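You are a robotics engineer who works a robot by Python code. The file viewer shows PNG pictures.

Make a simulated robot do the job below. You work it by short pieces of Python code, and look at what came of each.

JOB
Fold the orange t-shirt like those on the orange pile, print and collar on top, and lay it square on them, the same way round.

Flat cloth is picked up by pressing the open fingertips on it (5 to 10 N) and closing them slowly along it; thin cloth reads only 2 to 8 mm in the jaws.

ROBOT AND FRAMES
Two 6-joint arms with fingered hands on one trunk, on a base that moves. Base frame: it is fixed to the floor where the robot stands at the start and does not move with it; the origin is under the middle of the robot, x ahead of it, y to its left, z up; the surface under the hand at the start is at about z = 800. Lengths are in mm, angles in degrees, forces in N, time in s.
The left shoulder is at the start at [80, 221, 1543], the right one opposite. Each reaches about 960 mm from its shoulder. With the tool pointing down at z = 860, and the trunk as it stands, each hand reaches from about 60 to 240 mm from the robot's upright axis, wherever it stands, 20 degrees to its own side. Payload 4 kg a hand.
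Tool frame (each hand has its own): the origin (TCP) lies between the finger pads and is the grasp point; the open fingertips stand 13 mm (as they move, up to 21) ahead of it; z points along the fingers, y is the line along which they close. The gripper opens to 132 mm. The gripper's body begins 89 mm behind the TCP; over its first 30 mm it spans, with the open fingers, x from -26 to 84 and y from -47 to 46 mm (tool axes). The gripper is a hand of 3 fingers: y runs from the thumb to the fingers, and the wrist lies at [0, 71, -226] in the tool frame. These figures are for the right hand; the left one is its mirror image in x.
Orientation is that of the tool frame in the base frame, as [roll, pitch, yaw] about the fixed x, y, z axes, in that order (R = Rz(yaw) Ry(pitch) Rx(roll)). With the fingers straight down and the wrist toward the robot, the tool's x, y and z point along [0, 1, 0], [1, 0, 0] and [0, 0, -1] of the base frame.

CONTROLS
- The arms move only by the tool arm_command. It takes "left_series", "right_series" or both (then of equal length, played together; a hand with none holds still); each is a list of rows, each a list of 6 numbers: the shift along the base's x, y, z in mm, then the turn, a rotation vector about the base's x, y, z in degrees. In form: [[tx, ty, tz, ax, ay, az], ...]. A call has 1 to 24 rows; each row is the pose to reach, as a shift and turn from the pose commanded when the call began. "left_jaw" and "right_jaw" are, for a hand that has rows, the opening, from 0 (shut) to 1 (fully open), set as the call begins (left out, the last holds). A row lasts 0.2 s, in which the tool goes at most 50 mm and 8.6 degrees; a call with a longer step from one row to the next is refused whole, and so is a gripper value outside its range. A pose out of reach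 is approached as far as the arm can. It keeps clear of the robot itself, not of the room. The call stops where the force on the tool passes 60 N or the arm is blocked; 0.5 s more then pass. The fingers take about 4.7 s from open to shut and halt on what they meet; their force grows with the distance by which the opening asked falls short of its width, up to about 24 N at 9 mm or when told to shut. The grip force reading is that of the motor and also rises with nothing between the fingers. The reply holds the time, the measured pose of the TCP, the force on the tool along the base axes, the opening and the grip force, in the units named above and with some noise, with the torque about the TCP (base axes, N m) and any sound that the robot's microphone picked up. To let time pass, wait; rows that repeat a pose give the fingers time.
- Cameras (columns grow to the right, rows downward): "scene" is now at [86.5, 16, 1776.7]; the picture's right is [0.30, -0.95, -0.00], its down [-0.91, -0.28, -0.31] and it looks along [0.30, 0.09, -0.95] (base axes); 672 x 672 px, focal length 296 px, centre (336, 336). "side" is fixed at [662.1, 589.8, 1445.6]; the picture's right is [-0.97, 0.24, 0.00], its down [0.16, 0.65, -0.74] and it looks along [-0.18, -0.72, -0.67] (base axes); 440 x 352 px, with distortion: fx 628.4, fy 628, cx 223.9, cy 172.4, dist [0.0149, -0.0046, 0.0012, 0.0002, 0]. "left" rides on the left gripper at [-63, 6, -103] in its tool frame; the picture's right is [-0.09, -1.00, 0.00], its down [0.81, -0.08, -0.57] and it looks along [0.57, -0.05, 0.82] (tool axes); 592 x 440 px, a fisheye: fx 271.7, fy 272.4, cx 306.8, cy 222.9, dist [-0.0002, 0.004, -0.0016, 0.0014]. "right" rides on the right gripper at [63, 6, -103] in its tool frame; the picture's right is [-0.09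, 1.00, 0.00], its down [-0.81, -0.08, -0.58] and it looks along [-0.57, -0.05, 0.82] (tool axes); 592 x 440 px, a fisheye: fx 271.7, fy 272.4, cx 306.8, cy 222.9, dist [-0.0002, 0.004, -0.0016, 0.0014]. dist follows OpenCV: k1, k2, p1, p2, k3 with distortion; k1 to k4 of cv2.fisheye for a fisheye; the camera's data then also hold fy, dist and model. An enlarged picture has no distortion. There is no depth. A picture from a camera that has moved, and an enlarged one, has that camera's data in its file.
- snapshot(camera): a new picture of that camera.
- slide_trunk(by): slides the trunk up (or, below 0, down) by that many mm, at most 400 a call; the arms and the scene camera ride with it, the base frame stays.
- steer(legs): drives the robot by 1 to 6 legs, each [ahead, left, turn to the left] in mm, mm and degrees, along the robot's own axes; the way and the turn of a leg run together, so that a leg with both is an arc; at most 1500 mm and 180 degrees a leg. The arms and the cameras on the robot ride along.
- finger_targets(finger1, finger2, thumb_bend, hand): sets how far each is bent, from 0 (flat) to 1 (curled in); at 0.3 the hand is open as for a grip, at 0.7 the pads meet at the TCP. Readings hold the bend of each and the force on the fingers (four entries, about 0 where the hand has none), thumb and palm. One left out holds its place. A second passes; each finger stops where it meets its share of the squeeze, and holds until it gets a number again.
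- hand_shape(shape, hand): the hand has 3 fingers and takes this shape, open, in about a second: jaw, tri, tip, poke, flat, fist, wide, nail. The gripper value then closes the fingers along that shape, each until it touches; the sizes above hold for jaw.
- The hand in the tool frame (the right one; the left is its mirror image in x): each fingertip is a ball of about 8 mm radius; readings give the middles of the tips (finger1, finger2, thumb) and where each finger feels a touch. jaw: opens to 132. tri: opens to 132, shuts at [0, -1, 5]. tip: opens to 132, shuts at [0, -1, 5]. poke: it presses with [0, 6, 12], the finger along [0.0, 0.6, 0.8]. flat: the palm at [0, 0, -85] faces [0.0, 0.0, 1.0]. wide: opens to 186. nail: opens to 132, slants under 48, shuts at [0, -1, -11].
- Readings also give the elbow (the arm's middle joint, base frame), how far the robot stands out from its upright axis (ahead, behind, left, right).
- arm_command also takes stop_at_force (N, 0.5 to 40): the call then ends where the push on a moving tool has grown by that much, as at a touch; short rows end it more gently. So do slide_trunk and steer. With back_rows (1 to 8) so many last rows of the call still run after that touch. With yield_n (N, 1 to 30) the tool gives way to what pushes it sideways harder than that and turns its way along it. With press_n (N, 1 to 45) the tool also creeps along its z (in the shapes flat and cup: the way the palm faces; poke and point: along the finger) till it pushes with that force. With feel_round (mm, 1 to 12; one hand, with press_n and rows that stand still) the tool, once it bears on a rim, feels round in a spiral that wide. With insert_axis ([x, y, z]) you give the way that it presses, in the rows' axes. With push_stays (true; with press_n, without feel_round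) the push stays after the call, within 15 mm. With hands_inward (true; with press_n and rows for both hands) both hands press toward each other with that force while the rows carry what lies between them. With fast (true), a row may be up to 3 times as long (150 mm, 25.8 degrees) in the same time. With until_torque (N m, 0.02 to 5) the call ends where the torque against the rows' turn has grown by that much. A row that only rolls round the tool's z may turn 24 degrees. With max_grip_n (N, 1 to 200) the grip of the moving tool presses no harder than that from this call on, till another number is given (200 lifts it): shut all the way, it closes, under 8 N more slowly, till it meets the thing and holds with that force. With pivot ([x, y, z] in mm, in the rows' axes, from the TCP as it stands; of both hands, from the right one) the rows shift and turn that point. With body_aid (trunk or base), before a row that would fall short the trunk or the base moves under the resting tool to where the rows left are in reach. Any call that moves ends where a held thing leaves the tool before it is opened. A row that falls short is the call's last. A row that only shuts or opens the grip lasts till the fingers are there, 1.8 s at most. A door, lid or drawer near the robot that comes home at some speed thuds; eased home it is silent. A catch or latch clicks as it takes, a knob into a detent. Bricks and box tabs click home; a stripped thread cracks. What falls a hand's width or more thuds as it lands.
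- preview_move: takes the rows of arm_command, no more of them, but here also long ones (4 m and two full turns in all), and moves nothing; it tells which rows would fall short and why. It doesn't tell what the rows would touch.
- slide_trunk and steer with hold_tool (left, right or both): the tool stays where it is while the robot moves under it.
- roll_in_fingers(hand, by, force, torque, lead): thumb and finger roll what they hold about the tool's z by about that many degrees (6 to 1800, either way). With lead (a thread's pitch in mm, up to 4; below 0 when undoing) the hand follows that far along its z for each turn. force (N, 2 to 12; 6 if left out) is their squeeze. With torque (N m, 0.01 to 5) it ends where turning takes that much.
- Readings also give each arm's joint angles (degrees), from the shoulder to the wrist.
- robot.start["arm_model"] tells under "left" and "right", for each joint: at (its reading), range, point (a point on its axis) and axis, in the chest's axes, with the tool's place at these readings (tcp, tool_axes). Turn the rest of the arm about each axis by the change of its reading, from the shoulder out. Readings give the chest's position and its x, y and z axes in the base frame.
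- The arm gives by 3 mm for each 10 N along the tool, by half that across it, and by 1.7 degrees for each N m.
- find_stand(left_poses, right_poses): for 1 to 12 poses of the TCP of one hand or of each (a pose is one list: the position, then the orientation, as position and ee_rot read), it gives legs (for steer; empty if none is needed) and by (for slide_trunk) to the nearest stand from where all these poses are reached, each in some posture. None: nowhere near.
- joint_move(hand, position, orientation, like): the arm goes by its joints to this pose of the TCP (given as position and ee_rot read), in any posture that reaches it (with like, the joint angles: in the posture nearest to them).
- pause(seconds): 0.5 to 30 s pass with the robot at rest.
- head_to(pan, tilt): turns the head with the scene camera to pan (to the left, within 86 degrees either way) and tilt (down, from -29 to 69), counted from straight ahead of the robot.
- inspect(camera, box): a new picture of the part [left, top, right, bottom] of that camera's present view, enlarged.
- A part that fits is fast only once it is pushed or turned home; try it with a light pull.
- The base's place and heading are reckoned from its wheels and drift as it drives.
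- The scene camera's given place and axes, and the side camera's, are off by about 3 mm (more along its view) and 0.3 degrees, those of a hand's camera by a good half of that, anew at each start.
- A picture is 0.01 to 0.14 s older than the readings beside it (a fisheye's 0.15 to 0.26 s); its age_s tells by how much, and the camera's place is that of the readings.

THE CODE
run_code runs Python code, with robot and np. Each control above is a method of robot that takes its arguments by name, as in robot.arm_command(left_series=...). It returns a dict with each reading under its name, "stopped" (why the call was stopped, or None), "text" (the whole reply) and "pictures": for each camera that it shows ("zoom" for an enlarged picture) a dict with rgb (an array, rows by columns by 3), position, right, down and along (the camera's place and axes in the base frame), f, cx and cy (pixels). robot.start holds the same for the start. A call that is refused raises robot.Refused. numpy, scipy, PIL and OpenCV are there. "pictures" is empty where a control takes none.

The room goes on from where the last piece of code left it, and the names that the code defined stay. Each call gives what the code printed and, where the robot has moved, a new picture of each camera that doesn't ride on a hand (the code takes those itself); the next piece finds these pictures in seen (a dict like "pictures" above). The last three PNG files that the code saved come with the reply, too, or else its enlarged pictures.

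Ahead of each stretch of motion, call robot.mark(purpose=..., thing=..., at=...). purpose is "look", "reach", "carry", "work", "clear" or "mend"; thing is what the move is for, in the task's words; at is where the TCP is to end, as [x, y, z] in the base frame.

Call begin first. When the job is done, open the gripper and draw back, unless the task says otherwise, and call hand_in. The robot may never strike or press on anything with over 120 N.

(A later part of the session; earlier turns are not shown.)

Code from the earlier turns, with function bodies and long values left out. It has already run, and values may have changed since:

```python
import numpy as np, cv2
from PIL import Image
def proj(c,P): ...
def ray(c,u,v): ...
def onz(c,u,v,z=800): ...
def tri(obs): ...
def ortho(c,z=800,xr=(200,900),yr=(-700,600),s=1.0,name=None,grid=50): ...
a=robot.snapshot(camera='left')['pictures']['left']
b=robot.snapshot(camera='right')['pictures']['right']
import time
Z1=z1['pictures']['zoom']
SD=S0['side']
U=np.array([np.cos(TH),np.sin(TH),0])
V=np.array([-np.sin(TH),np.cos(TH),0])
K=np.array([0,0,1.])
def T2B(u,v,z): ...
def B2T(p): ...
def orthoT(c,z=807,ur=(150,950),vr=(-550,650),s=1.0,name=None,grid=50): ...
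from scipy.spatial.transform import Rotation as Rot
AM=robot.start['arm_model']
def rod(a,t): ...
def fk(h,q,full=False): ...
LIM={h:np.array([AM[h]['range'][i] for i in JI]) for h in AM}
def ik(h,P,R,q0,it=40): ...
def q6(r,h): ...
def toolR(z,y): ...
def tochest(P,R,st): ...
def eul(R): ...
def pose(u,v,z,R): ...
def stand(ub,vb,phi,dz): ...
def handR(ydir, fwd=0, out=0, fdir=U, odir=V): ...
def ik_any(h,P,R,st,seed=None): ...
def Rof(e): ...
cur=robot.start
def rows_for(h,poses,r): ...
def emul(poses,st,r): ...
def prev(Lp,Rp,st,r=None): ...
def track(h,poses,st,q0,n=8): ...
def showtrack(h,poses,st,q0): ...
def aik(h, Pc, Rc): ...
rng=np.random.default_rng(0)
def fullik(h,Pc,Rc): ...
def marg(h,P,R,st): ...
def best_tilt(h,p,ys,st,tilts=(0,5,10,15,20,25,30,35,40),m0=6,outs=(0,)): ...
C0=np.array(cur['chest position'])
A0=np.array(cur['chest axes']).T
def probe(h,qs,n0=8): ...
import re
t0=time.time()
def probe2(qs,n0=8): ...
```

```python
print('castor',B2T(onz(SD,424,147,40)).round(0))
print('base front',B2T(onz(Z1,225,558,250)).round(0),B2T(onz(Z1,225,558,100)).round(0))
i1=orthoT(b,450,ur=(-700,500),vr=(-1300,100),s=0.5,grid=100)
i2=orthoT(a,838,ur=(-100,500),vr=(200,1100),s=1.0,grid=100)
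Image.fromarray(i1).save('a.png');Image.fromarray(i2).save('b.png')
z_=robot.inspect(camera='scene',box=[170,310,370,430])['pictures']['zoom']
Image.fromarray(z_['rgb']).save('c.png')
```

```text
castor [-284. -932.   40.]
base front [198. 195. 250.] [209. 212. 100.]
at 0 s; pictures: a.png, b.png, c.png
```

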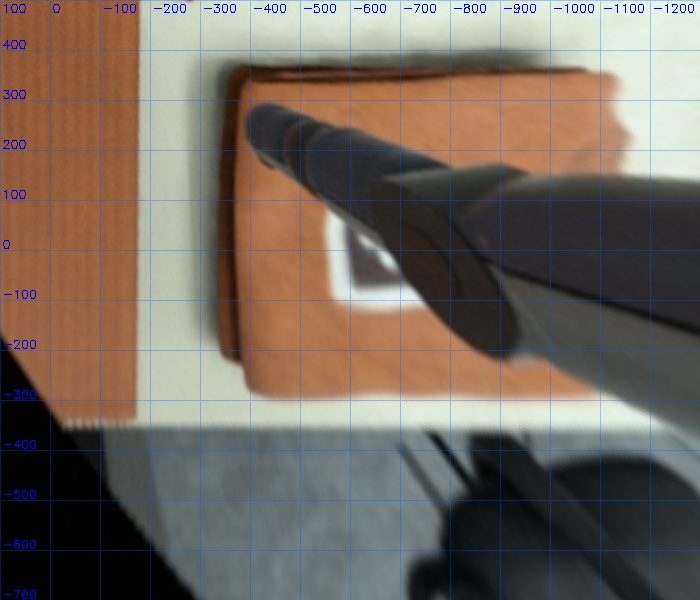

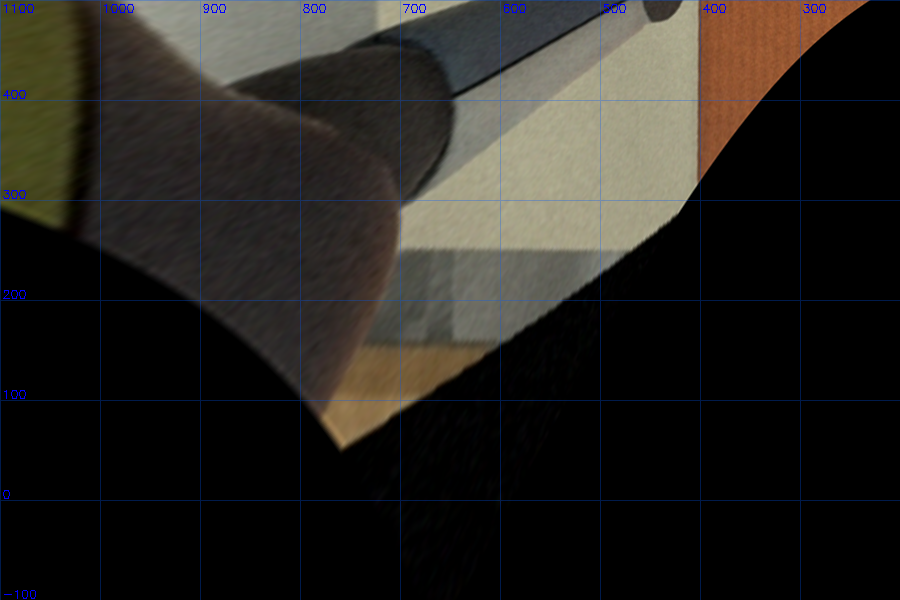

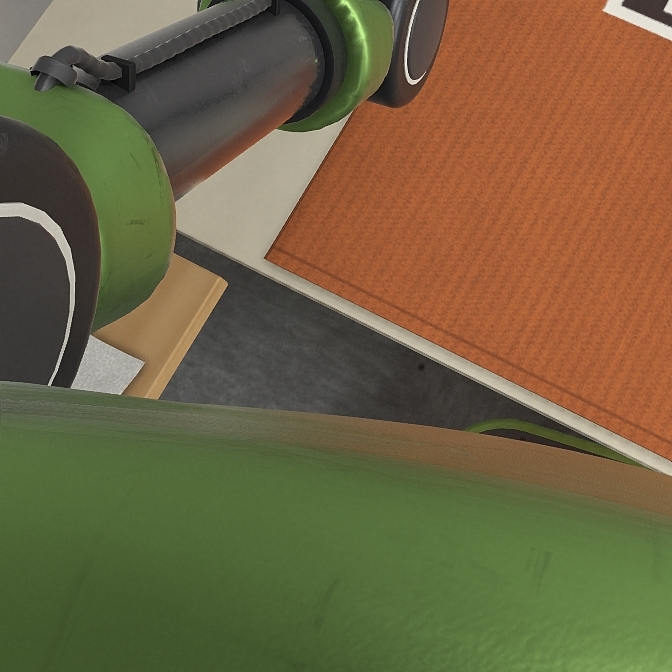

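```python
def segd(p1,q1,p2,q2):
    d1=q1-p1;d2=q2-p2;r=p1-p2;a_=d1@d1;e=d2@d2;f=d2@r;c=d1@r;b_=d1@d2;den=a_*e-b_*b_
    s=np.clip((b_*f-c*e)/den,0,1) if den>1e-9 else 0
    t=(b_*s+f)/e
    if t<0: t=0;s=np.clip(-c/a_,0,1)
    elif t>1: t=1;s=np.clip((b_-c)/a_,0,1)
    return np.linalg.norm(p1+d1*s-p2-d2*t)
def segs(h,o,Pc,Rc):
    S=np.array([74,220.8*(1 if h=='left' else -1),0.5]);palm=Pc+Rc@np.array([0,0,-120])
    cam=Pc+Rc@np.array([-63 if h=='left' else 63,6,-103])
    return [(S,o['E']),(o['E'],o['W']),(o['W'],palm),(palm,Pc),(palm,cam)]
def pairinfo(PL,RL,PR,RR,st):
    cl=tochest(PL,RL,st);cr=tochest(PR,RR,st);ol=fullik('left',*cl);orr=fullik('right',*cr)
    if ol is None or orr is None: return None
    sl=segs('left',ol,*cl);sr=segs('right',orr,*cr)
    rad=[65,60,50,35,25]
    d=min(segd(*x,*y)-rad[i]-rad[j] for i,x in enumerate(sl) for j,y in enumerate(sr))
    dc=min(segd(*x,cl[0],cr[0]) for x in sl[:2]+sr[:2])-60
    return ol,orr,d,dc
def bestR(h,p,ys,st,fw,outs,cf,co,out0=0,m0=7,ydir=V,fdir=U,odir=V,j6s=None):
    c=sorted([(cf*abs(f)+co*abs(o-out0),f,o) for f in fw for o in outs])
    for cost,f,o in c:
        R=handR(ys*ydir,f,o,fdir,odir);m,oo=marg(h,p,R,st)
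        if m>m0 and abs(oo['q'][3])<110 and oo['q'][4]<-15 and (j6s is None or oo['q'][5]*j6s>-40): return cost,f,o,R,oo
    return None
def evalside(st,near,far,yn,yf,un=245,uf=815):
    tot=0;info=[]
    WP=[(312,820,[0],0,3,0),(110,1040,[0,-15,15],0,0.7,0.5),(330,822,[0,10,20,30],30,1.5,1),(53,820,[0],0,3,0),(265,1040,[0,-15,15],0,0.7,0.5),(53,822,[0,-10,-20,-30],-30,1.5,1)]
    js={}
    for v,z,outs,o0,cf,co in WP:
        sol={}
        for h,u,ys in ((near,un,yn),(far,uf,yf)):
            s=bestR(h,T2B(u,v,z),ys,st,(0,5,10,15,20,30),outs,cf,co,o0,j6s=js.get(h))
            if s is None: return None
            js.setdefault(h,np.sign(s[4]['q'][5]))
            sol[h]=(T2B(u,v,z),s[3],s[1],s[2]);tot+=s[0]
        pi=pairinfo(*sol['left'][:2],*sol['right'][:2],st)
        if pi[2]<15 or pi[3]<10: return None
        info.append((sol[near][2:],sol[far][2:],round(pi[2]),round(pi[3])))
    return tot,info
t0=time.time();res=[]
for near,far,phis in (('right','left',range(-60,1,15)),('left','right',range(0,61,15))):
  for ub in (0,60,120):
    for vb in (0,50,100):
      for phi in phis:
        for dz in (-50,-100,-150,-200):
          st=stand(ub,vb,phi,dz)
          for yn in (1,-1):
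            for yf in (1,-1):
              e=evalside(st,near,far,yn,yf)
              if e: res.append((e[0],near,(ub,vb,phi,dz),yn,yf,e[1]))
res.sort(key=lambda x:x[0]);print(len(res),time.time()-t0)
for r_ in res[:25]: print(r_)
```

```text
31 4.539314270019531
(64.5, 'right', (120, 100, -30, -50), -1, 1, [((0, 0), (0, 0), 178, 176), ((0, 0), (0, 0), 120, 112), ((0, 10), (5, 10), 170, 176), ((0, 0), (0, 0), 244, 176), ((0, 0), (10, 0), 35, 52), ((0, -30), (0, -20), 312, 176)])
(75.5, 'right', (120, 50, -30, -50), -1, 1, [((0, 0), (0, 0), 194, 176), ((0, 0), (0, 0), 99, 91), ((0, 0), (10, 10), 176, 173), ((0, 0), (0, 0), 217, 176), ((0, 0), (15, 0), 16, 50), ((0, -30), (0, -30), 298, 176)])
(75.5, 'left', (120, 50, 60, -50), 1, -1, [((0, 0), (0, 0), 297, 176), ((5, 0), (5, 0), 102, 74), ((0, 0), (5, 20), 295, 176), ((0, 0), (0, 0), 161, 176), ((30, 0), (0, 0), 230, 156), ((0, -30), (0, -30), 189, 176)])
(90.5, 'left', (120, 100, 60, -50), 1, -1, [((0, 0), (0, 0), 265, 176), ((0, 0), (10, 0), 63, 47), ((0, 10), (5, 30), 294, 176), ((0, 0), (0, 0), 152, 176), ((30, 15), (0, 0), 223, 136), ((0, -10), (5, -30), 188, 176)])
(92.5, 'left', (60, 100, 60, -100), 1, -1, [((0, 0), (0, 0), 246, 176), ((5, 0), (15, 0), 43, 24), ((5, 10), (10, 30), 263, 173), ((0, 0), (0, 0), 133, 176), ((30, 15), (0, 0), 200, 120), ((0, -30), (5, -30), 145, 176)])
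(100.0, 'right', (120, 50, -30, -50), -1, -1, [((0, 0), (0, 0), 156, 176), ((0, 0), (20, 0), 38, 52), ((0, 0), (0, 30), 185, 176), ((0, 0), (5, 0), 207, 176), ((0, 0), (5, 0), 26, 74), ((0, -30), (5, 0), 279, 176)])
(102.5, 'left', (60, 100, 60, -50), 1, -1, [((0, 0), (5, 0), 260, 176), ((0, 0), (5, 0), 68, 73), ((5, 20), (15, 20), 295, 169), ((0, 0), (0, 0), 180, 176), ((20, 0), (0, 0), 174, 147), ((0, -30), (0, -10), 182, 176)])
(105.0, 'right', (120, 50, -15, -100), -1, 1, [((0, 0), (0, 0), 151, 176), ((10, 15), (0, 0), 74, 94), ((0, 0), (5, 10), 152, 176), ((0, 0), (0, 0), 218, 176), ((0, -15), (15, 0), 26, 22), ((0, -30), (10, -30), 245, 173)])
(109.5, 'left', (0, 100, 60, -150), 1, -1, [((0, 0), (0, 0), 232, 174), ((15, 0), (15, 0), 30, 18), ((20, 30), (15, 30), 269, 169), ((0, 0), (0, 0), 112, 176), ((30, 0), (0, 0), 150, 114), ((0, -30), (10, -30), 92, 173)])
(125.5, 'right', (120, 0, -15, -100), -1, 1, [((0, 0), (5, 0), 137, 176), ((0, 0), (5, 0), 63, 65), ((0, 0), (5, 0), 142, 176), ((0, 0), (0, 0), 192, 176), ((15, 15), (20, 0), 25, 19), ((0, -30), (5, -30), 237, 176)])
(125.5, 'right', (120, 0, -15, -100), -1, -1, [((0, 0), (0, 0), 130, 176), ((0, 0), (20, 0), 18, 22), ((0, 0), (5, 30), 131, 176), ((0, 0), (5, 0), 176, 176), ((15, 15), (5, 0), 43, 61), ((0, -30), (5, 0), 247, 176)])
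(134.5, 'left', (60, 50, 60, -50), 1, -1, [((0, 0), (10, 0), 276, 173), ((5, 0), (0, 0), 107, 98), ((0, 10), (15, 10), 303, 169), ((0, 0), (0, 0), 185, 176), ((30, 0), (0, 0), 215, 165), ((0, -30), (5, -20), 167, 176)])
(138.0, 'right', (120, 100, -30, -50), -1, -1, [((0, 0), (0, 0), 153, 176), ((0, 0), (30, 0), 44, 67), ((0, 10), (0, 30), 162, 176), ((0, 0), (15, 0), 198, 169), ((0, 0), (10, 0), 25, 54), ((0, -30), (10, 0), 294, 173)])
(145.5, 'right', (60, 100, -45, -50), -1, -1, [((0, 0), (0, 0), 177, 176), ((0, 0), (15, 0), 46, 66), ((0, 0), (5, 30), 178, 176), ((0, 0), (15, 0), 173, 169), ((0, 0), (0, 0), 24, 95), ((0, -30), (15, 0), 250, 169)])
(155.0, 'right', (120, 50, -15, -100), -1, -1, [((0, 0), (0, 0), 126, 176), ((10, 15), (30, 0), 17, 31), ((0, 0), (0, 30), 143, 176), ((0, 0), (10, 0), 187, 173), ((0, -15), (10, 0), 28, 37), ((0, -30), (10, 0), 257, 173)])
(158.0, 'left', (60, 100, 45, -50), 1, -1, [((0, 0), (15, 0), 272, 169), ((0, 0), (0, 0), 104, 109), ((5, 20), (20, 0), 312, 163), ((0, 0), (0, 0), 201, 176), ((15, 0), (0, 0), 198, 171), ((0, -30), (10, -20), 150, 173)])
(159.0, 'left', (60, 50, 60, -50), -1, -1, [((0, 0), (10, 0), 196, 173), ((30, 15), (0, 0), 150, 98), ((0, 30), (15, 10), 256, 169), ((0, 0), (0, 0), 159, 176), ((15, 0), (0, 0), 143, 165), ((0, 0), (5, -20), 168, 176)])
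(163.0, 'left', (0, 100, 60, -100), 1, -1, [((0, 0), (10, 0), 227, 173), ((5, 0), (5, 0), 47, 67), ((5, 20), (20, 20), 256, 163), ((0, 0), (5, 0), 136, 176), ((30, 0), (0, 0), 165, 140), ((0, -30), (15, -20), 100, 169)])
(166.0, 'right', (120, 50, -15, -50), -1, 1, [((0, 0), (10, 0), 158, 173), ((0, 0), (0, 0), 115, 127), ((0, 10), (10, 0), 152, 173), ((0, 0), (10, 0), 217, 173), ((0, -15), (5, 0), 70, 84), ((0, -30), (20, -30), 260, 163)])
(169.5, 'right', (120, 0, -15, -50), -1, 1, [((0, 0), (15, 0), 147, 169), ((0, 0), (0, 0), 83, 109), ((0, 10), (15, 0), 143, 169), ((0, 0), (5, 0), 217, 176), ((0, -15), (10, 0), 41, 79), ((0, -30), (15, -30), 248, 169)])
(179.0, 'left', (0, 50, 60, -100), 1, -1, [((0, 0), (15, 0), 243, 169), ((15, 0), (0, 0), 97, 93), ((5, 10), (20, 10), 274, 163), ((0, 0), (0, 0), 173, 176), ((30, 0), (0, 0), 194, 162), ((0, -30), (10, -20), 115, 173)])
(185.0, 'right', (120, 100, -15, -50), -1, 1, [((0, 0), (10, 0), 150, 173), ((0, 15), (0, 0), 96, 149), ((0, 10), (15, 10), 135, 169), ((0, 0), (15, 0), 228, 169), ((0, 0), (0, 0), 54, 98), ((0, -30), (20, -20), 283, 163)])
(186.0, 'left', (120, 100, 60, -50), 1, 1, [((0, 0), (10, 0), 244, 173), ((0, 0), (20, 0), 33, 30), ((0, 10), (10, 0), 284, 173), ((0, 0), (0, 0), 140, 176), ((30, 15), (30, -15), 157, 101), ((0, -10), (0, -30), 133, 176)])
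(190.0, 'right', (60, 100, -30, -50), -1, 1, [((0, 0), (15, 0), 140, 169), ((0, 0), (0, 0), 117, 138), ((5, 30), (15, 0), 150, 169), ((0, 0), (15, 0), 210, 169), ((0, 0), (0, 0), 34, 106), ((0, -30), (20, -20), 263, 163)])
(193.0, 'left', (60, 0, 60, -50), -1, -1, [((0, 0), (20, 0), 194, 163), ((30, 0), (0, 0), 154, 120), ((0, 30), (20, 0), 281, 163), ((0, 0), (0, 0), 159, 176), ((10, 0), (0, 0), 157, 170), ((5, -10), (5, -20), 183, 176)])
at 0 s; pictures: none, as the robot has not moved
```

```python
def endpose(cu,cv,z,ang,half,h,ys,tilt,skew=0):
    # ang: direction of the collar half (0=+u, -90=-v); tilt: fingers lean toward the collar direction
    d=np.cos(np.radians(ang))*U+np.sin(np.radians(ang))*V;l=np.cross(K,d)
    p=T2B(cu,cv,z)+l*half*(1 if h=='left' else -1)
    R=toolR(-K,ys*d);R=rod(K,np.radians(skew))@R
    R=rod(np.cross(-K,d),np.radians(tilt))@R
    return p,R
ENDWP=[(531,98,820,0,[0],0,1),(531,98,1000,0,range(0,91,10),0,.1),(531,60,1190,-10,range(0,91,10),30,.1),(470,-200,1200,-55,range(0,91,10),30,.1),(404,-500,1180,-90,range(0,91,10),30,.2),(404,-340,1020,-90,range(0,91,10),30,.2),(404,-175,855,-90,range(10,61,10),40,1)]
def evalend(st,yl,yr,WP=ENDWP,half=108):
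    tot=0;info=[];prevq={}
    for cu,cv,z,ang,tilts,t0_,c in WP:
        sol={}
        for h,ys in (('left',yl),('right',yr)):
            ok=None
            for cost,t,sk in sorted([(c*abs(t-t0_)+abs(sk),t,sk) for t in tilts for sk in (0,10,-10)]):
                p,R=endpose(cu,cv,z,ang,half,h,ys,t,sk);m,o=marg(h,p,R,st)
                if m>5 and abs(o['q'][3])<120 and o['q'][4]<-15 and (h not in prevq or np.abs(o['q']-prevq[h]).max()<120):
                    ok=(p,R,t,sk,o);tot+=cost;break
            if ok is None: return None
            sol[h]=ok;prevq[h]=ok[4]['q']
        pi=pairinfo(*sol['left'][:2],*sol['right'][:2],st)
        if pi[2]<10: return None
        info.append((sol['left'][2:4],sol['right'][2:4],round(pi[2])))
    return tot,info
t0=time.time();res=[]
for ub in (0,60,120,170):
    for vb in (-200,-150,-100,-50,0,50):
      for phi in range(-60,16,15):
        for dz in (40,0,-50,-100,-150):
          st=stand(ub,vb,phi,dz)
          for yl in (1,-1):
            for yr in (1,-1):
              e=evalend(st,yl,yr)
              if e: res.append((round(e[0]),(ub,vb,phi,dz),yl,yr,e[1]))
res.sort(key=lambda x:x[0]);print(len(res),time.time()-t0)
for yl in (1,-1):
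  for yr in (1,-1):
    print(yl,yr)
    for r_ in [x for x in res if x[2]==yl and x[3]==yr][:8]: print(r_)
```

```text
39 11.05562138557434
1 1
(44, (170, 50, -15, 40), 1, 1, [((0, 0), (0, 0), 40), ((30, 0), (30, 0), 40), ((90, 0), (60, 0), 55), ((60, 0), (90, -10), 52), ((40, 0), (70, 0), 55), ((30, 0), (30, 0), 40), ((40, 0), (40, 0), 40)])
(52, (120, 50, 0, 40), 1, 1, [((0, 0), (0, 0), 40), ((30, 0), (30, 0), 40), ((70, 0), (60, 0), 42), ((60, 0), (90, -10), 52), ((80, 0), (70, 0), 42), ((40, 0), (30, 0), 42), ((40, 0), (40, 0), 40)])
(64, (60, 0, 0, 0), 1, 1, [((0, 0), (0, -10), 43), ((40, 0), (40, 0), 40), ((70, 0), (70, 0), 40), ((70, 0), (90, -10), 45), ((60, 0), (90, 0), 55), ((30, 0), (30, 0), 40), ((40, 0), (40, 0), 31)])
1 -1
(32, (120, 50, -30, 40), 1, -1, [((0, 0), (0, 0), 79), ((30, 0), (0, 0), 87), ((90, 0), (30, 0), 112), ((60, 0), (30, 0), 87), ((30, 0), (30, 0), 63), ((30, 0), (30, 0), 47), ((40, 0), (20, 0), 51)])
(37, (60, 50, -15, 40), 1, -1, [((0, 0), (0, 0), 79), ((30, 0), (0, 0), 87), ((80, 0), (30, 0), 102), ((60, 0), (30, 0), 87), ((60, 0), (30, 0), 65), ((30, 0), (30, 0), 53), ((40, 0), (20, 0), 47)])
(41, (0, 50, -15, 0), 1, -1, [((0, 0), (0, 0), 79), ((40, 0), (0, 0), 94), ((70, 0), (30, 0), 94), ((60, 0), (30, 0), 83), ((70, 0), (30, 0), 66), ((40, 0), (30, 0), 29), ((40, 0), (20, 0), 29)])
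(43, (60, 0, -15, 40), 1, -1, [((0, 0), (0, 0), 79), ((30, 0), (0, 0), 87), ((80, 0), (30, 0), 102), ((60, 0), (30, 0), 82), ((40, 0), (30, 0), 46), ((30, 0), (30, 0), 27), ((40, 0), (10, 0), 33)])
(48, (120, 50, -15, 40), 1, -1, [((0, 0), (0, 0), 79), ((30, 0), (0, 0), 87), ((90, 0), (30, 0), 112), ((60, 0), (50, 0), 79), ((50, 0), (30, 0), 66), ((30, 0), (30, 0), 53), ((40, 0), (10, 0), 54)])
(49, (120, 0, -15, 40), 1, -1, [((0, 0), (0, 0), 79), ((30, 0), (0, 0), 87), ((90, 0), (30, 0), 112), ((60, 0), (40, 0), 82), ((40, 0), (40, 0), 53), ((30, 0), (20, 0), 35), ((40, 0), (10, 0), 43)])
(51, (60, 0, 0, 40), 1, -1, [((0, 0), (0, 0), 79), ((40, 0), (0, 0), 94), ((60, 0), (30, 0), 87), ((60, 0), (40, 0), 70), ((70, 0), (30, 0), 65), ((40, 0), (30, 0), 35), ((40, 0), (10, 0), 40)])
(54, (60, -50, -15, 40), 1, -1, [((0, 0), (0, 10), 79), ((30, 0), (0, 0), 87), ((70, 0), (30, 0), 81), ((60, 0), (30, 0), 72), ((30, 0), (30, 0), 26), ((30, 0), (10, 0), 22), ((40, 0), (10, 0), 19)])
-1 1
(78, (60, 0, 0, 0), -1, 1, [((0, -10), (0, -10), 82), ((20, -10), (40, 0), 82), ((30, -10), (70, 0), 94), ((30, 0), (90, -10), 75), ((30, 0), (90, 0), 54), ((30, 0), (30, 0), 79), ((40, 0), (40, 0), 78)])
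-1 -1
(33, (60, 0, -30, 0), -1, -1, [((0, 0), (0, 0), 91), ((0, 0), (0, 0), 90), ((60, 0), (30, 0), 74), ((30, 0), (30, 0), 86), ((30, 0), (30, 0), 70), ((30, 0), (30, 0), 44), ((40, 0), (10, 0), 54)])
(35, (0, 0, -30, -50), -1, -1, [((0, 0), (0, 0), 92), ((10, 0), (0, 0), 100), ((70, 0), (30, 0), 121), ((30, 0), (30, 0), 84), ((30, 0), (30, 0), 62), ((30, 0), (30, 0), 31), ((40, 0), (10, 0), 42)])
(45, (60, -50, -15, 40), -1, -1, [((0, 0), (0, 10), 104), ((0, 0), (0, 0), 90), ((40, 0), (30, 0), 86), ((30, 0), (30, 0), 77), ((30, 0), (30, 0), 60), ((30, 0), (10, 0), 81), ((40, 0), (10, 0), 49)])
(47, (60, 0, -30, -50), -1, -1, [((0, 0), (0, 0), 90), ((0, 0), (0, 0), 90), ((70, 0), (30, 0), 63), ((60, 0), (30, 0), 124), ((30, 0), (30, 0), 73), ((30, 0), (30, 0), 45), ((40, 0), (10, 10), 60)])
(47, (60, 0, -15, 0), -1, -1, [((0, -10), (0, 0), 107), ((30, 0), (0, 0), 124), ((60, 0), (30, 0), 124), ((30, 0), (40, 0), 77), ((30, 0), (30, 0), 65), ((30, 0), (30, 0), 42), ((40, 0), (10, 0), 62)])
(50, (120, 0, -15, 40), -1, -1, [((0, -10), (0, 0), 107), ((20, 0), (0, 0), 111), ((50, 0), (30, 0), 109), ((40, 0), (40, 0), 91), ((30, 0), (40, 0), 63), ((30, 0), (20, 0), 74), ((40, 0), (10, 0), 75)])
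(51, (0, 0, -15, 0), -1, -1, [((0, -10), (0, 0), 108), ((0, -10), (0, 0), 108), ((40, 0), (30, 0), 100), ((30, 0), (30, 0), 82), ((30, 0), (30, 0), 55), ((30, 0), (30, 0), 29), ((40, 0), (10, 0), 54)])
(51, (60, 0, -15, 40), -1, -1, [((0, -10), (0, 0), 107), ((0, -10), (0, 0), 107), ((40, 0), (30, 0), 99), ((30, 0), (30, 0), 86), ((30, 0), (30, 0), 64), ((30, 0), (30, 0), 43), ((40, 0), (10, 0), 67)])
at 0 s; pictures: none, as the robot has not moved
```

```python
def evalside(st,near,far,yn,yf,un=245,uf=810):
    tot=0;info=[]
    WP=[(45,820,[0],0,3,0),(215,1050,[0,-15,15],0,0.7,0.5),(-15,826,[0,-10,-20,-30],-30,1.5,1),(-75,850,[0,-10,-20,-30],-30,1,0.5),(230,820,[0],0,3,0),(-10,1050,[0,-15,15],0,0.7,0.5),(215,826,[0,10,20,30],30,1.5,1),(275,850,[0,10,20,30],30,1,0.5)]
    js={}
    for v,z,outs,o0,cf,co in WP:
        sol={}
        for h,u,ys in ((near,un,yn),(far,uf,yf)):
            s=bestR(h,T2B(u,v,z),ys,st,(0,5,10,15,20,30),outs,cf,co,o0,j6s=js.get(h))
            if s is None: return None
            js.setdefault(h,np.sign(s[4]['q'][5]))
            sol[h]=(T2B(u,v,z),s[3],s[1],s[2]);tot+=s[0]
        pi=pairinfo(*sol['left'][:2],*sol['right'][:2],st)
        if pi[2]<15 or pi[3]<10: return None
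        info.append((*sol[near][2:],*sol[far][2:],round(pi[2]),round(pi[3])))
    return tot,info
t0=time.time();res=[]
for ub in (60,90,120,150):
    for vb in (0,30,60):
      for phi in range(-45,-9,5):
        for dz in (-20,-50,-80,-110,-140):
          st=stand(ub,vb,phi,dz)
          e=evalside(st,'right','left',-1,1)
          if e: res.append((e[0],(ub,vb,phi,dz),e[1]))
res.sort(key=lambda x:x[0]);print(len(res),time.time()-t0)
for r_ in res[:25]: print(r_)
```

```text
44 4.510181665420532
(80.5, (120, 30, -30, -50), [(0, 0, 0, 0, 206, 176), (0, 0, 15, 0, 16, 34), (0, -30, 5, -30, 291, 176), (0, -30, 0, -20, 312, 176), (0, 0, 0, 0, 169, 176), (0, 15, 0, 0, 112, 130), (0, 20, 0, 10, 166, 176), (0, 10, 0, 10, 161, 176)])
(92.0, (120, 60, -35, -20), [(0, 0, 0, 0, 235, 176), (0, 0, 10, 0, 40, 63), (0, -30, 10, -30, 310, 173), (0, -30, 0, -10, 312, 176), (0, 0, 0, 0, 197, 176), (0, 0, 0, 0, 155, 152), (0, 20, 10, 20, 172, 173), (0, 0, 0, 10, 197, 176)])
(94.5, (150, 30, -25, -20), [(0, 0, 0, 0, 233, 176), (0, 0, 10, 0, 42, 61), (0, -30, 10, -30, 308, 173), (0, -30, 0, -10, 312, 176), (0, 0, 0, 0, 193, 176), (0, 15, 0, 0, 133, 152), (0, 20, 0, 10, 193, 176), (0, 0, 0, 10, 193, 176)])
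(107.0, (120, 60, -30, -20), [(0, 0, 0, 0, 252, 176), (0, 0, 10, 0, 41, 67), (0, -30, 10, -20, 312, 173), (0, -30, 5, -10, 312, 176), (0, 0, 0, 0, 207, 176), (0, -15, 0, 0, 182, 161), (0, 30, 5, 10, 171, 176), (0, 10, 0, 0, 161, 176)])
(117.0, (120, 30, -30, -20), [(0, 0, 0, 0, 237, 176), (0, 0, 10, 0, 33, 68), (0, -30, 5, -20, 312, 176), (0, -30, 0, 0, 312, 176), (0, 0, 5, 0, 177, 176), (0, 0, 0, 0, 146, 148), (0, 20, 5, 10, 180, 176), (0, 10, 0, 0, 172, 176)])
(129.5, (90, 60, -40, -20), [(0, 0, 0, 0, 242, 176), (0, 0, 10, 0, 30, 71), (0, -30, 15, -30, 286, 169), (0, -30, 0, 0, 312, 176), (0, 0, 5, 0, 184, 176), (0, 0, 0, 0, 144, 149), (0, 20, 10, 10, 155, 173), (0, 10, 0, 0, 179, 176)])
(130.5, (90, 60, -45, -20), [(0, 0, 0, 0, 225, 176), (0, 0, 15, 0, 20, 63), (0, -30, 10, -30, 289, 173), (0, -30, 0, -10, 312, 176), (0, 0, 5, 0, 180, 176), (0, 0, 0, 0, 135, 137), (0, 10, 0, 0, 190, 176), (0, 0, 0, 0, 185, 176)])
(130.5, (120, 0, -30, -20), [(0, 0, 0, 0, 225, 176), (0, 0, 15, 0, 18, 66), (0, -30, 10, -30, 285, 173), (0, -30, 0, -10, 312, 176), (0, 0, 5, 0, 186, 176), (0, 0, 0, 0, 130, 133), (0, 10, 0, 0, 196, 176), (0, 0, 0, 0, 192, 176)])
(139.5, (120, 30, -25, -20), [(0, 0, 5, 0, 226, 176), (0, 0, 10, 0, 32, 73), (0, -30, 10, -20, 311, 173), (0, -30, 5, 0, 312, 176), (0, 0, 5, 0, 188, 176), (0, 15, 0, 0, 123, 159), (0, 30, 10, 10, 157, 173), (0, 30, 0, 0, 169, 176)])
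(140.5, (90, 30, -40, -20), [(0, 0, 0, 0, 230, 176), (0, 0, 15, 0, 15, 68), (0, -30, 10, -30, 287, 173), (0, -30, 0, -10, 312, 176), (0, 0, 5, 0, 194, 176), (0, 0, 0, 0, 128, 134), (0, 10, 10, 10, 172, 173), (0, 0, 5, 0, 167, 176)])
(143.5, (90, 60, -35, -20), [(0, 0, 5, 0, 229, 176), (0, 0, 5, 0, 40, 83), (0, -30, 20, -30, 284, 163), (0, -30, 5, 0, 312, 176), (0, 0, 5, 0, 193, 176), (0, 0, 0, 0, 152, 160), (0, 30, 10, 10, 161, 173), (0, 20, 5, 0, 150, 176)])
(147.0, (150, 0, -20, -20), [(0, 0, 0, 0, 236, 176), (0, -15, 10, 0, 53, 68), (0, -30, 5, -20, 311, 176), (0, -30, 0, 0, 312, 176), (0, 0, 5, 0, 177, 176), (0, 15, 0, 0, 118, 148), (0, 10, 5, 10, 184, 176), (0, 0, 0, 0, 179, 176)])
(149.5, (120, 0, -25, -20), [(0, 0, 5, 0, 212, 176), (0, 0, 10, 0, 25, 75), (0, -30, 15, -30, 282, 169), (0, -30, 5, -10, 312, 176), (0, 0, 10, 0, 162, 173), (0, 0, 0, 0, 137, 145), (0, 30, 10, 10, 168, 173), (0, 20, 5, 0, 156, 176)])
(157.0, (90, 30, -35, -20), [(0, 0, 5, 0, 215, 176), (0, 0, 10, 0, 24, 77), (0, -30, 15, -30, 284, 169), (0, -30, 5, -10, 312, 176), (0, 0, 10, 0, 166, 173), (0, 0, 0, 0, 136, 146), (0, 30, 5, 0, 178, 176), (0, 10, 5, 0, 162, 176)])
(183.5, (90, 30, -30, -20), [(0, 0, 10, 0, 205, 173), (0, 0, 5, 0, 33, 91), (0, -30, 15, -20, 289, 169), (0, -30, 10, -10, 312, 173), (0, 0, 10, 0, 175, 173), (0, 0, 0, 0, 145, 158), (0, 30, 15, 10, 149, 169), (0, 20, 5, 0, 167, 176)])
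(184.5, (60, 60, -45, -20), [(0, 0, 5, 0, 222, 176), (0, 0, 10, 0, 20, 82), (0, -30, 10, -20, 296, 173), (0, -30, 5, 0, 312, 176), (0, 0, 10, 0, 178, 173), (0, 0, 0, 0, 134, 147), (0, 20, 15, 10, 153, 169), (0, 10, 10, 0, 143, 173)])
(186.0, (90, 60, -30, -20), [(0, 0, 10, 0, 220, 173), (0, 0, 5, 0, 42, 90), (0, -30, 20, -20, 290, 163), (0, -30, 10, 0, 312, 173), (0, 0, 10, 0, 170, 173), (0, 0, 0, 0, 160, 169), (0, 30, 5, 0, 176, 176), (0, 30, 5, 0, 158, 176)])
(188.5, (120, 0, -20, -20), [(0, 0, 10, 0, 204, 173), (0, 0, 5, 0, 33, 90), (0, -30, 20, -30, 282, 163), (0, -30, 10, -10, 311, 173), (0, 0, 10, 0, 174, 173), (0, 15, 0, 0, 109, 157), (0, 30, 15, 10, 145, 169), (0, 20, 5, 0, 161, 176)])
(191.0, (60, 60, -30, -50), [(0, 0, 10, 0, 208, 173), (0, 0, 5, 0, 22, 81), (0, -30, 20, -20, 272, 163), (0, -30, 15, -10, 302, 169), (0, 0, 10, 0, 156, 173), (0, 0, 0, 0, 153, 163), (0, 30, 15, 10, 119, 169), (0, 30, 5, 0, 147, 176)])
(198.5, (120, 30, -20, -20), [(0, 0, 10, 0, 219, 173), (0, 0, 5, 0, 42, 89), (0, -30, 20, -20, 289, 163), (0, -30, 10, 0, 311, 173), (0, 0, 10, 0, 169, 173), (0, 15, 0, 0, 128, 162), (0, 30, 5, 0, 173, 176), (0, 20, 5, 0, 152, 176)])
(207.0, (90, 0, -30, -20), [(0, 0, 10, 0, 192, 173), (0, 0, 10, 0, 18, 85), (0, -30, 10, -20, 293, 173), (0, -30, 10, -20, 303, 173), (0, 0, 15, 0, 153, 169), (0, 0, 0, 0, 130, 144), (0, 20, 10, 0, 157, 173), (0, 20, 10, 0, 149, 173)])
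(211.0, (60, 60, -40, -20), [(0, 0, 10, 0, 208, 173), (0, 0, 5, 0, 31, 94), (0, -30, 15, -20, 292, 169), (0, -30, 10, 0, 312, 173), (0, 0, 15, 0, 152, 169), (0, 0, 0, 0, 143, 159), (0, 30, 10, 0, 160, 173), (0, 20, 10, 0, 144, 173)])
(218.5, (90, 0, -25, -20), [(0, 0, 10, 0, 210, 173), (0, 0, 5, 0, 27, 100), (0, -30, 15, -20, 291, 169), (0, -30, 10, 0, 312, 173), (0, 0, 15, 0, 163, 169), (0, 0, 0, 0, 137, 157), (0, 30, 15, 0, 135, 169), (0, 20, 10, 0, 152, 173)])
(219.5, (60, 30, -40, -20), [(0, 0, 10, 0, 196, 173), (0, 0, 10, 0, 16, 89), (0, -30, 20, -30, 263, 163), (0, -30, 10, -10, 295, 173), (0, 0, 15, 0, 161, 169), (0, 0, 0, 0, 128, 145), (0, 30, 15, 0, 143, 169), (0, 10, 10, 0, 158, 173)])
(235.0, (90, 30, -25, -20), [(0, 0, 15, 0, 199, 169), (0, 0, 0, 0, 44, 109), (0, -30, 20, -20, 289, 163), (0, -30, 15, 0, 311, 169), (0, 0, 15, 0, 156, 169), (0, 0, 0, 0, 153, 169), (0, 30, 10, 0, 160, 173), (0, 20, 10, 0, 141, 173)])
at 0 s; pictures: none, as the robot has not moved
```

```python
def curstand(r):
    x,y,hd=r['robot x, y, heading'];return (x,y,hd,r['chest position'][2]-1542.5)
def chest(r): return np.array(r['chest position']),np.array(r['chest axes']).T
def meas(r,h): return np.array(r[h+'_position'],float),Rof(r[h+'_ee_rot'])
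CMD={h:meas(cur,h) for h in AM}
def sync(r,hs=('left','right')):
    global cur
    cur=r
    for h in hs: CMD[h]=meas(r,h)
def mkrows(h,poses):
    P0,R0=CMD[h]
    return [[*map(float,P-P0),*map(float,np.degrees(Rot.from_matrix(R@R0.T).as_rotvec()))] for P,R in poses]
def steps(h,poses):
    ps=[CMD[h]]+list(poses)
    return max(np.linalg.norm(b_[0]-a_[0]) for a_,b_ in zip(ps,ps[1:])),max(np.degrees(Rot.from_matrix(b_[1]@a_[1].T).magnitude()) for a_,b_ in zip(ps,ps[1:]))
def brief(r):
    print('t',r.get('time_s'),'stopped',r['stopped'])
    for h in ('left','right'):
        print(' ',h,'uvz',B2T(r[h+'_position']).round(1),'F',B2T(r[h+'_ft_force']).round(1),'gap',r[h+'_finger_gap'],'grip',r[h+'_grip_force'],'ff',r[h+'_finger forces'],'tips',r[h+'_fingertips'],'q',q6(r,h).round(0))
    for k in r:
        if 'short' in k or 'sound' in k or 'heard' in k: print(' ',k,r[k])
def run(L=None,R=None,quiet=False,**kw):
    global cur
    n=len(L or R);i=0
    while i<n:
        a_={}
        for h,p in (('left',L),('right',R)):
            if p: a_[h+'_series']=mkrows(h,p[i:i+24])
        r=robot.arm_command(**a_,**kw);cur=r
        for h,p in (('left',L),('right',R)):
            if p:
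                tgt=p[min(i+24,n)-1];m=meas(r,h)
                if r['stopped'] or 'press_n' in kw or np.linalg.norm(m[0]-tgt[0])>8: CMD[h]=m
                else: CMD[h]=tgt
        if r['stopped']: break
        i+=24
    if not quiet: brief(r)
    return r
def ease(n): 
    t=np.linspace(0,1,n+1)[1:];return 0.5*t+0.5*(t*t*(3-2*t))
def jpath(h,P,R,st,n,r=None,qvia=None):
    r=r or cur;C,A=chest(r);q0=q6(r,h);q1=fullik(h,*tochest(P,R,st))['q'];out=[];qs=[]
    for t in ease(n):
        q=q0+(q1-q0)*t
        if qvia is not None: q=q+np.array(qvia)*4*t*(1-t)
        p,rr=fk(h,q);out.append((C+A@p,A@rr));qs.append(q)
    return out,qs
ST=stand(130,55,-32,-40)
UF,UN=810,245
RL0=handR(V,3);RR0=handR(-V,0)
Lp,ql=jpath('left',T2B(UF-10,45,890),handR(V,8),ST,20)
Rp,qr=jpath('right',T2B(UN,45,900),RR0,ST,20)
print(steps('left',Lp),steps('right',Rp))
for x,y,q1,q2 in list(zip(Lp,Rp,ql,qr))[1::2]: print(B2T(x[0]).round(0),B2T(y[0]).round(0),q1.round(0),q2.round(0))
print(robot.preview_move(left_series=mkrows('left',Lp),right_series=mkrows('right',Rp))['text'])
# the fold path, emulated at the stand
seq=[(45,820,3,0),(130,935,8,0),(215,1050,12,0),(100,950,10,-10),(-15,826,8,-28),(-70,850,5,-20)]
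La=[(T2B(UF,v,z),handR(V,f,o)) for v,z,f,o in seq];Ra=[(T2B(UN,v,z),handR(-V,0,o)) for v,z,f,o in seq]
for x,y in zip(La,Ra):
    pi=pairinfo(*x,*y,ST);print(pi[0]['q'].round(0),pi[1]['q'].round(0),round(pi[2]),round(pi[3]))
print(robot.preview_move(left_series=mkrows('left',Lp[1::2]+emul(La,ST,cur)),right_series=mkrows('right',Rp[1::2]+emul(Ra,ST,cur)))['text'])
```

```text
(np.float64(15.966855383433911), np.float64(7.78373195706459)) (np.float64(45.09050100973308), np.float64(4.379118209927399))
[ 677.  344. 1015.] [665. -11. 993.] [   1.   35.   59.    2. -104.    6.] [ -10.   51.   26.    6. -112.   14.]
[ 669.  363. 1006.] [638.  37. 960.] [   3.   33.   61.    6. -102.   14.] [ -16.   44.   35.    8. -108.   25.]
[655. 385. 994.] [591.  86. 928.] [  6.  30.  63.  10. -99.  24.] [ -24.   35.   45.   11. -103.   37.]
[636. 405. 982.] [523. 126. 902.] [  8.  27.  66.  15. -95.  35.] [-32.  26.  57.  14. -97.  52.]
[612. 422. 969.] [440. 150. 884.] [ 11.  24.  68.  19. -92.  47.] [-40.  16.  69.  18. -91.  66.]
[587. 433. 956.] [350. 154. 878.] [ 13.  21.  71.  24. -88.  58.] [-49.   6.  81.  21. -85.  81.]
[561. 438. 945.] [264. 140. 883.] [ 16.  19.  73.  29. -85.  70.] [-57.  -4.  92.  24. -79.  95.]
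[539. 438. 936.] [190. 116. 898.] [ 18.  16.  75.  33. -82.  79.] [-64. -13. 103.  27. -74. 108.]
[522. 434. 931.] [132.  88. 919.] [ 20.  14.  77.  36. -80.  88.] [-70. -20. 111.  29. -70. 119.]
[511. 430. 928.] [ 93.  65. 939.] [ 21.  12.  78.  39. -78.  94.] [-74. -25. 118.  31. -67. 126.]
right hand would fall short: row 1 (row 1: joint 5 at its end (1 is at the shoulder); short by 10.0 mm and 1.0 degrees; another posture of the arm reaches the last pose; with body_aid the robot looks for a place from which the rows are in reach)
left fingertips at the last pose, as now bent (base frame): [[541.0, 415.0, 926.0], [521.0, 402.0, 922.0], [610.0, 282.0, 925.0]]
right fingertips at the last pose, as now bent (base frame): [[147.0, -7.0, 936.0], [127.0, -20.0, 936.0], [58.0, 113.0, 936.0]]
[ 22.  20.  55.  42. -71.  86.] [-74. -23. 103.  35. -56. 118.] 205 176
[ 32.  13.  86.  40. -90.  90.] [-87. -15. 116.  23. -69. 143.] 93 162
[  43.   15.  102.   44. -108.   92.] [-95.   1. 120.  17. -85. 157.] 35 41
[ 23.  12.  90.  28. -89.  97.] [-77. -23. 122.  37. -64. 130.] 99 152
[  3.  29.  44.   9. -62. 111.] [-29. -28.  96.  68. -85.  69.] 288 174
[  1.  31.  45.  17. -63. 112.] [-19. -30. 106.  58. -94.  71.] 293 176
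every row is in reach
left fingertips at the last pose, as now bent (base frame): [[612.0, 321.0, 910.0], [591.0, 309.0, 909.0], [676.0, 196.0, 859.0]]
right fingertips at the last pose, as now bent (base frame): [[203.0, -97.0, 862.0], [183.0, -109.0, 862.0], [119.0, 16.0, 913.0]]
at 0 s; pictures: scene, side
```

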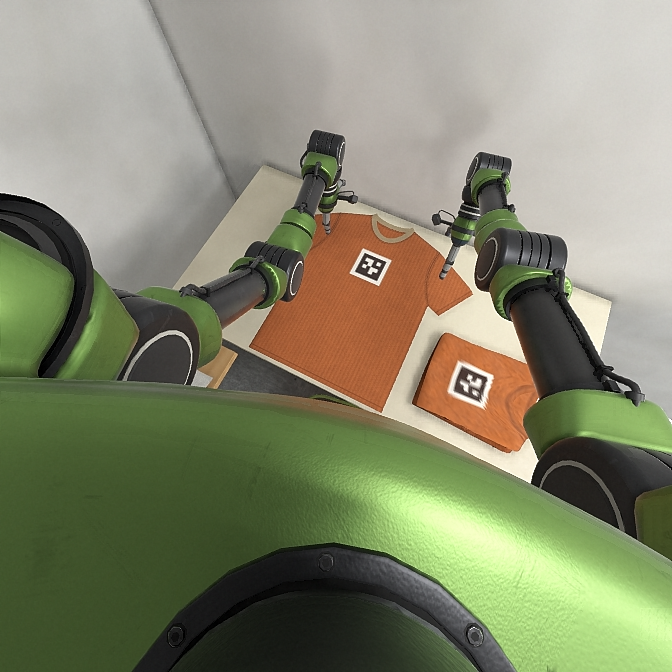

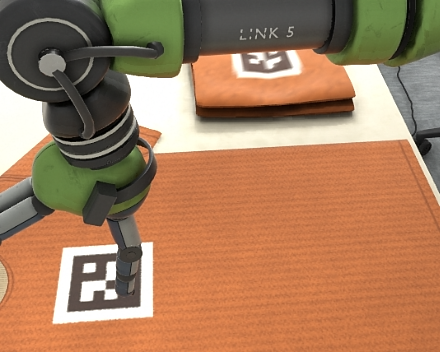

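```python
Rp,qr=jpath('right',T2B(UN,40,900),RR0,ST,20,qvia=[0,0,0,0,7,0])
P0=CMD['right'][0];P1=Rp[-1][0]
Rp=[(0.5*p+0.5*(P0+(P1-P0)*t),R) for (p,R),t in zip(Rp,ease(20))]
Lp,ql=jpath('left',T2B(UF-10,40,890),handR(V,8),ST,20)
pv=robot.preview_move(left_series=mkrows('left',Lp),right_series=mkrows('right',Rp));print(pv['text'],steps('left',Lp),steps('right',Rp))
if 'every row' in pv['text']:
    robot.mark(purpose='reach',thing='orange t-shirt, right side fold line',at=[*map(float,T2B(UF,35,822))])
    r=run(Lp,Rp,left_jaw=0.45,right_jaw=0.45)
    a=robot.snapshot(camera='left')['pictures']['left'];b=robot.snapshot(camera='right')['pictures']['right']
    Image.fromarray(np.hstack([a['rgb'],b['rgb']])).save('hands.png')
    orthoT(b,250,ur=(-700,400),vr=(-600,800),s=0.7,grid=100,name='a.png')
```

```text
right hand would fall short: row 1, 2, 3, 4, 5, 6, 7, 8, 9, 10, 11, 12, 13, 14, 15, 16, 17, 18, 19, 20 (row 1: joint 5 at its end (1 is at the shoulder); short by 15.0 mm and 3.0 degrees; another posture of the arm reaches the last pose; with body_aid the robot looks for a place from which the rows are in reach)
left fingertips at the last pose, as now bent (base frame): [[544.0, 411.0, 926.0], [524.0, 398.0, 922.0], [612.0, 278.0, 925.0]]
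right fingertips at the last pose, as now bent (base frame): [[150.0, -11.0, 936.0], [130.0, -24.0, 936.0], [61.0, 109.0, 936.0]] (np.float64(15.690721258312724), np.float64(7.786110979678965)) (np.float64(41.94869330074131), np.float64(4.637831353270545))
at 0 s; pictures: scene, side
```

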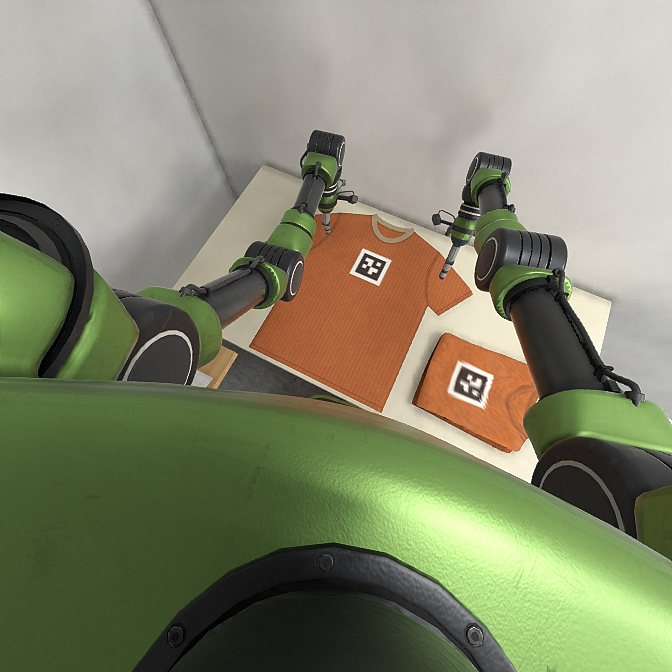

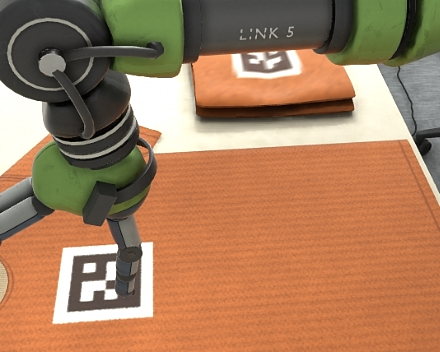

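```python
def jpath(h,P,R,st,n,r=None,qvia=None,lead=None):
    r=r or cur;C,A=chest(r);q0=q6(r,h);q1=fullik(h,*tochest(P,R,st))['q'];out=[];qs=[]
    for t in ease(n):
        q=q0+(q1-q0)*t
        if qvia is not None: q=q+np.array(qvia)*4*t*(1-t)
        if lead is not None: q=q+np.array(lead)*min(1,t*15)*(1-t)
        p,rr=fk(h,q);out.append((C+A@p,A@rr));qs.append(q)
    return out,qs
Rp,qr=jpath('right',T2B(UN,40,900),RR0,ST,20,qvia=[9,0,3,0,0,0],lead=[0,0,0,0,7,0])
print([B2T(p).round(0).tolist() for p,_ in Rp[1::2]])
pv=robot.preview_move(left_series=mkrows('left',Lp),right_series=mkrows('right',Rp));print(pv['text'],steps('left',Lp),steps('right',Rp))
if 'every row' in pv['text'] and steps('right',Rp)[0]<50:
    robot.mark(purpose='reach',thing='orange t-shirt, right side fold line',at=[*map(float,T2B(UF,35,822))])
    r=run(Lp,Rp,left_jaw=0.45,right_jaw=0.45)
    a=robot.snapshot(camera='left')['pictures']['left'];b=robot.snapshot(camera='right')['pictures']['right']
    Image.fromarray(np.hstack([a['rgb'],b['rgb']])).save('hands.png')
    orthoT(b,250,ur=(-700,400),vr=(-600,800),s=0.7,grid=100,name='a.png')
```

```text
[[701.0, -24.0, 992.0], [687.0, 4.0, 965.0], [653.0, 38.0, 940.0], [595.0, 76.0, 918.0], [514.0, 109.0, 903.0], [418.0, 128.0, 896.0], [316.0, 130.0, 898.0], [222.0, 114.0, 908.0], [147.0, 88.0, 923.0], [96.0, 61.0, 939.0]]
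every row is in reach
left fingertips at the last pose, as now bent (base frame): [[544.0, 411.0, 926.0], [524.0, 398.0, 922.0], [612.0, 278.0, 925.0]]
right fingertips at the last pose, as now bent (base frame): [[150.0, -11.0, 936.0], [130.0, -24.0, 936.0], [61.0, 109.0, 936.0]] (np.float64(15.690721258312724), np.float64(7.786110979678965)) (np.float64(51.145091442432935), np.float64(6.549517121355232))
at 0 s; pictures: scene, side
```

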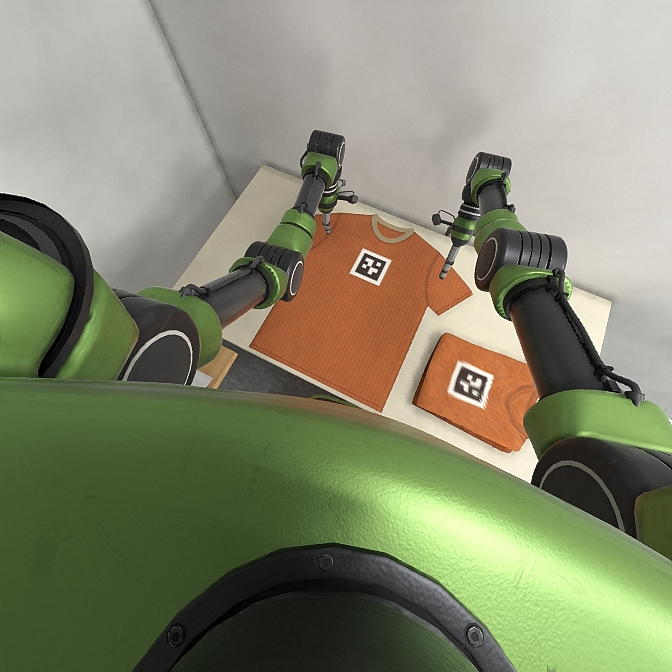

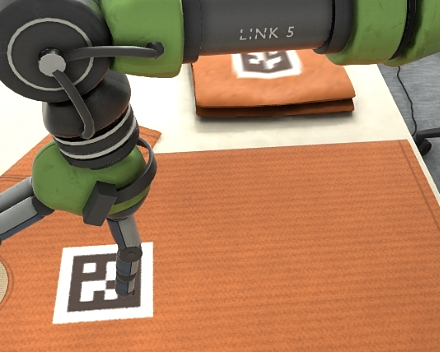

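```python
Rp,qr=jpath('right',T2B(UN,40,900),RR0,ST,22,qvia=[9,0,3,0,0,0],lead=[0,0,0,0,7,0])
Lp,ql=jpath('left',T2B(UF-10,40,890),handR(V,8),ST,22)
pv=robot.preview_move(left_series=mkrows('left',Lp),right_series=mkrows('right',Rp));print(pv['text'],steps('left',Lp),steps('right',Rp))
if 'every row' in pv['text'] and steps('right',Rp)[0]<50:
    robot.mark(purpose='reach',thing='orange t-shirt, right side fold line',at=[*map(float,T2B(UF,35,822))])
    r=run(Lp,Rp,left_jaw=0.45,right_jaw=0.45)
    a=robot.snapshot(camera='left')['pictures']['left'];b=robot.snapshot(camera='right')['pictures']['right']
    Image.fromarray(np.hstack([a['rgb'],b['rgb']])).save('hands.png')
    orthoT(b,250,ur=(-700,400),vr=(-600,800),s=0.7,grid=100,name='a.png')
```

```text
every row is in reach
left fingertips at the last pose, as now bent (base frame): [[544.0, 411.0, 926.0], [524.0, 398.0, 922.0], [612.0, 278.0, 925.0]]
right fingertips at the last pose, as now bent (base frame): [[150.0, -11.0, 936.0], [130.0, -24.0, 936.0], [61.0, 109.0, 936.0]] (np.float64(14.263203057377229), np.float64(7.078245823431617)) (np.float64(46.46347764232753), np.float64(5.847297569535433))
t 6.0 stopped None
  left uvz [512.1 426.  929.2] F [0.4 0.2 0.6] gap 59.1 grip 0.1 ff [0.0, 0.0, 0.0, 0.1, 0.0, 0.0] tips [[-11.5, 38.7, 4.7], [12.1, 37.7, 4.3], [0.8, -39.4, 4.2]] q [ 21.  12.  79.  39. -78.  95.]
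  right uvz [ 92.3  60.5 940.2] F [-0.4  0.5 -0.1] gap 59.7 grip 0.0 ff [0.1, 0.0, 0.0, 0.0, 0.0, 0.0] tips [[11.9, 38.0, 4.5], [-11.8, 38.4, 5.3], [0.0, -39.0, 5.2]] q [-74. -26. 118.  31. -67. 127.]
at 6 s; pictures: scene, side, hands.png, a.png
```

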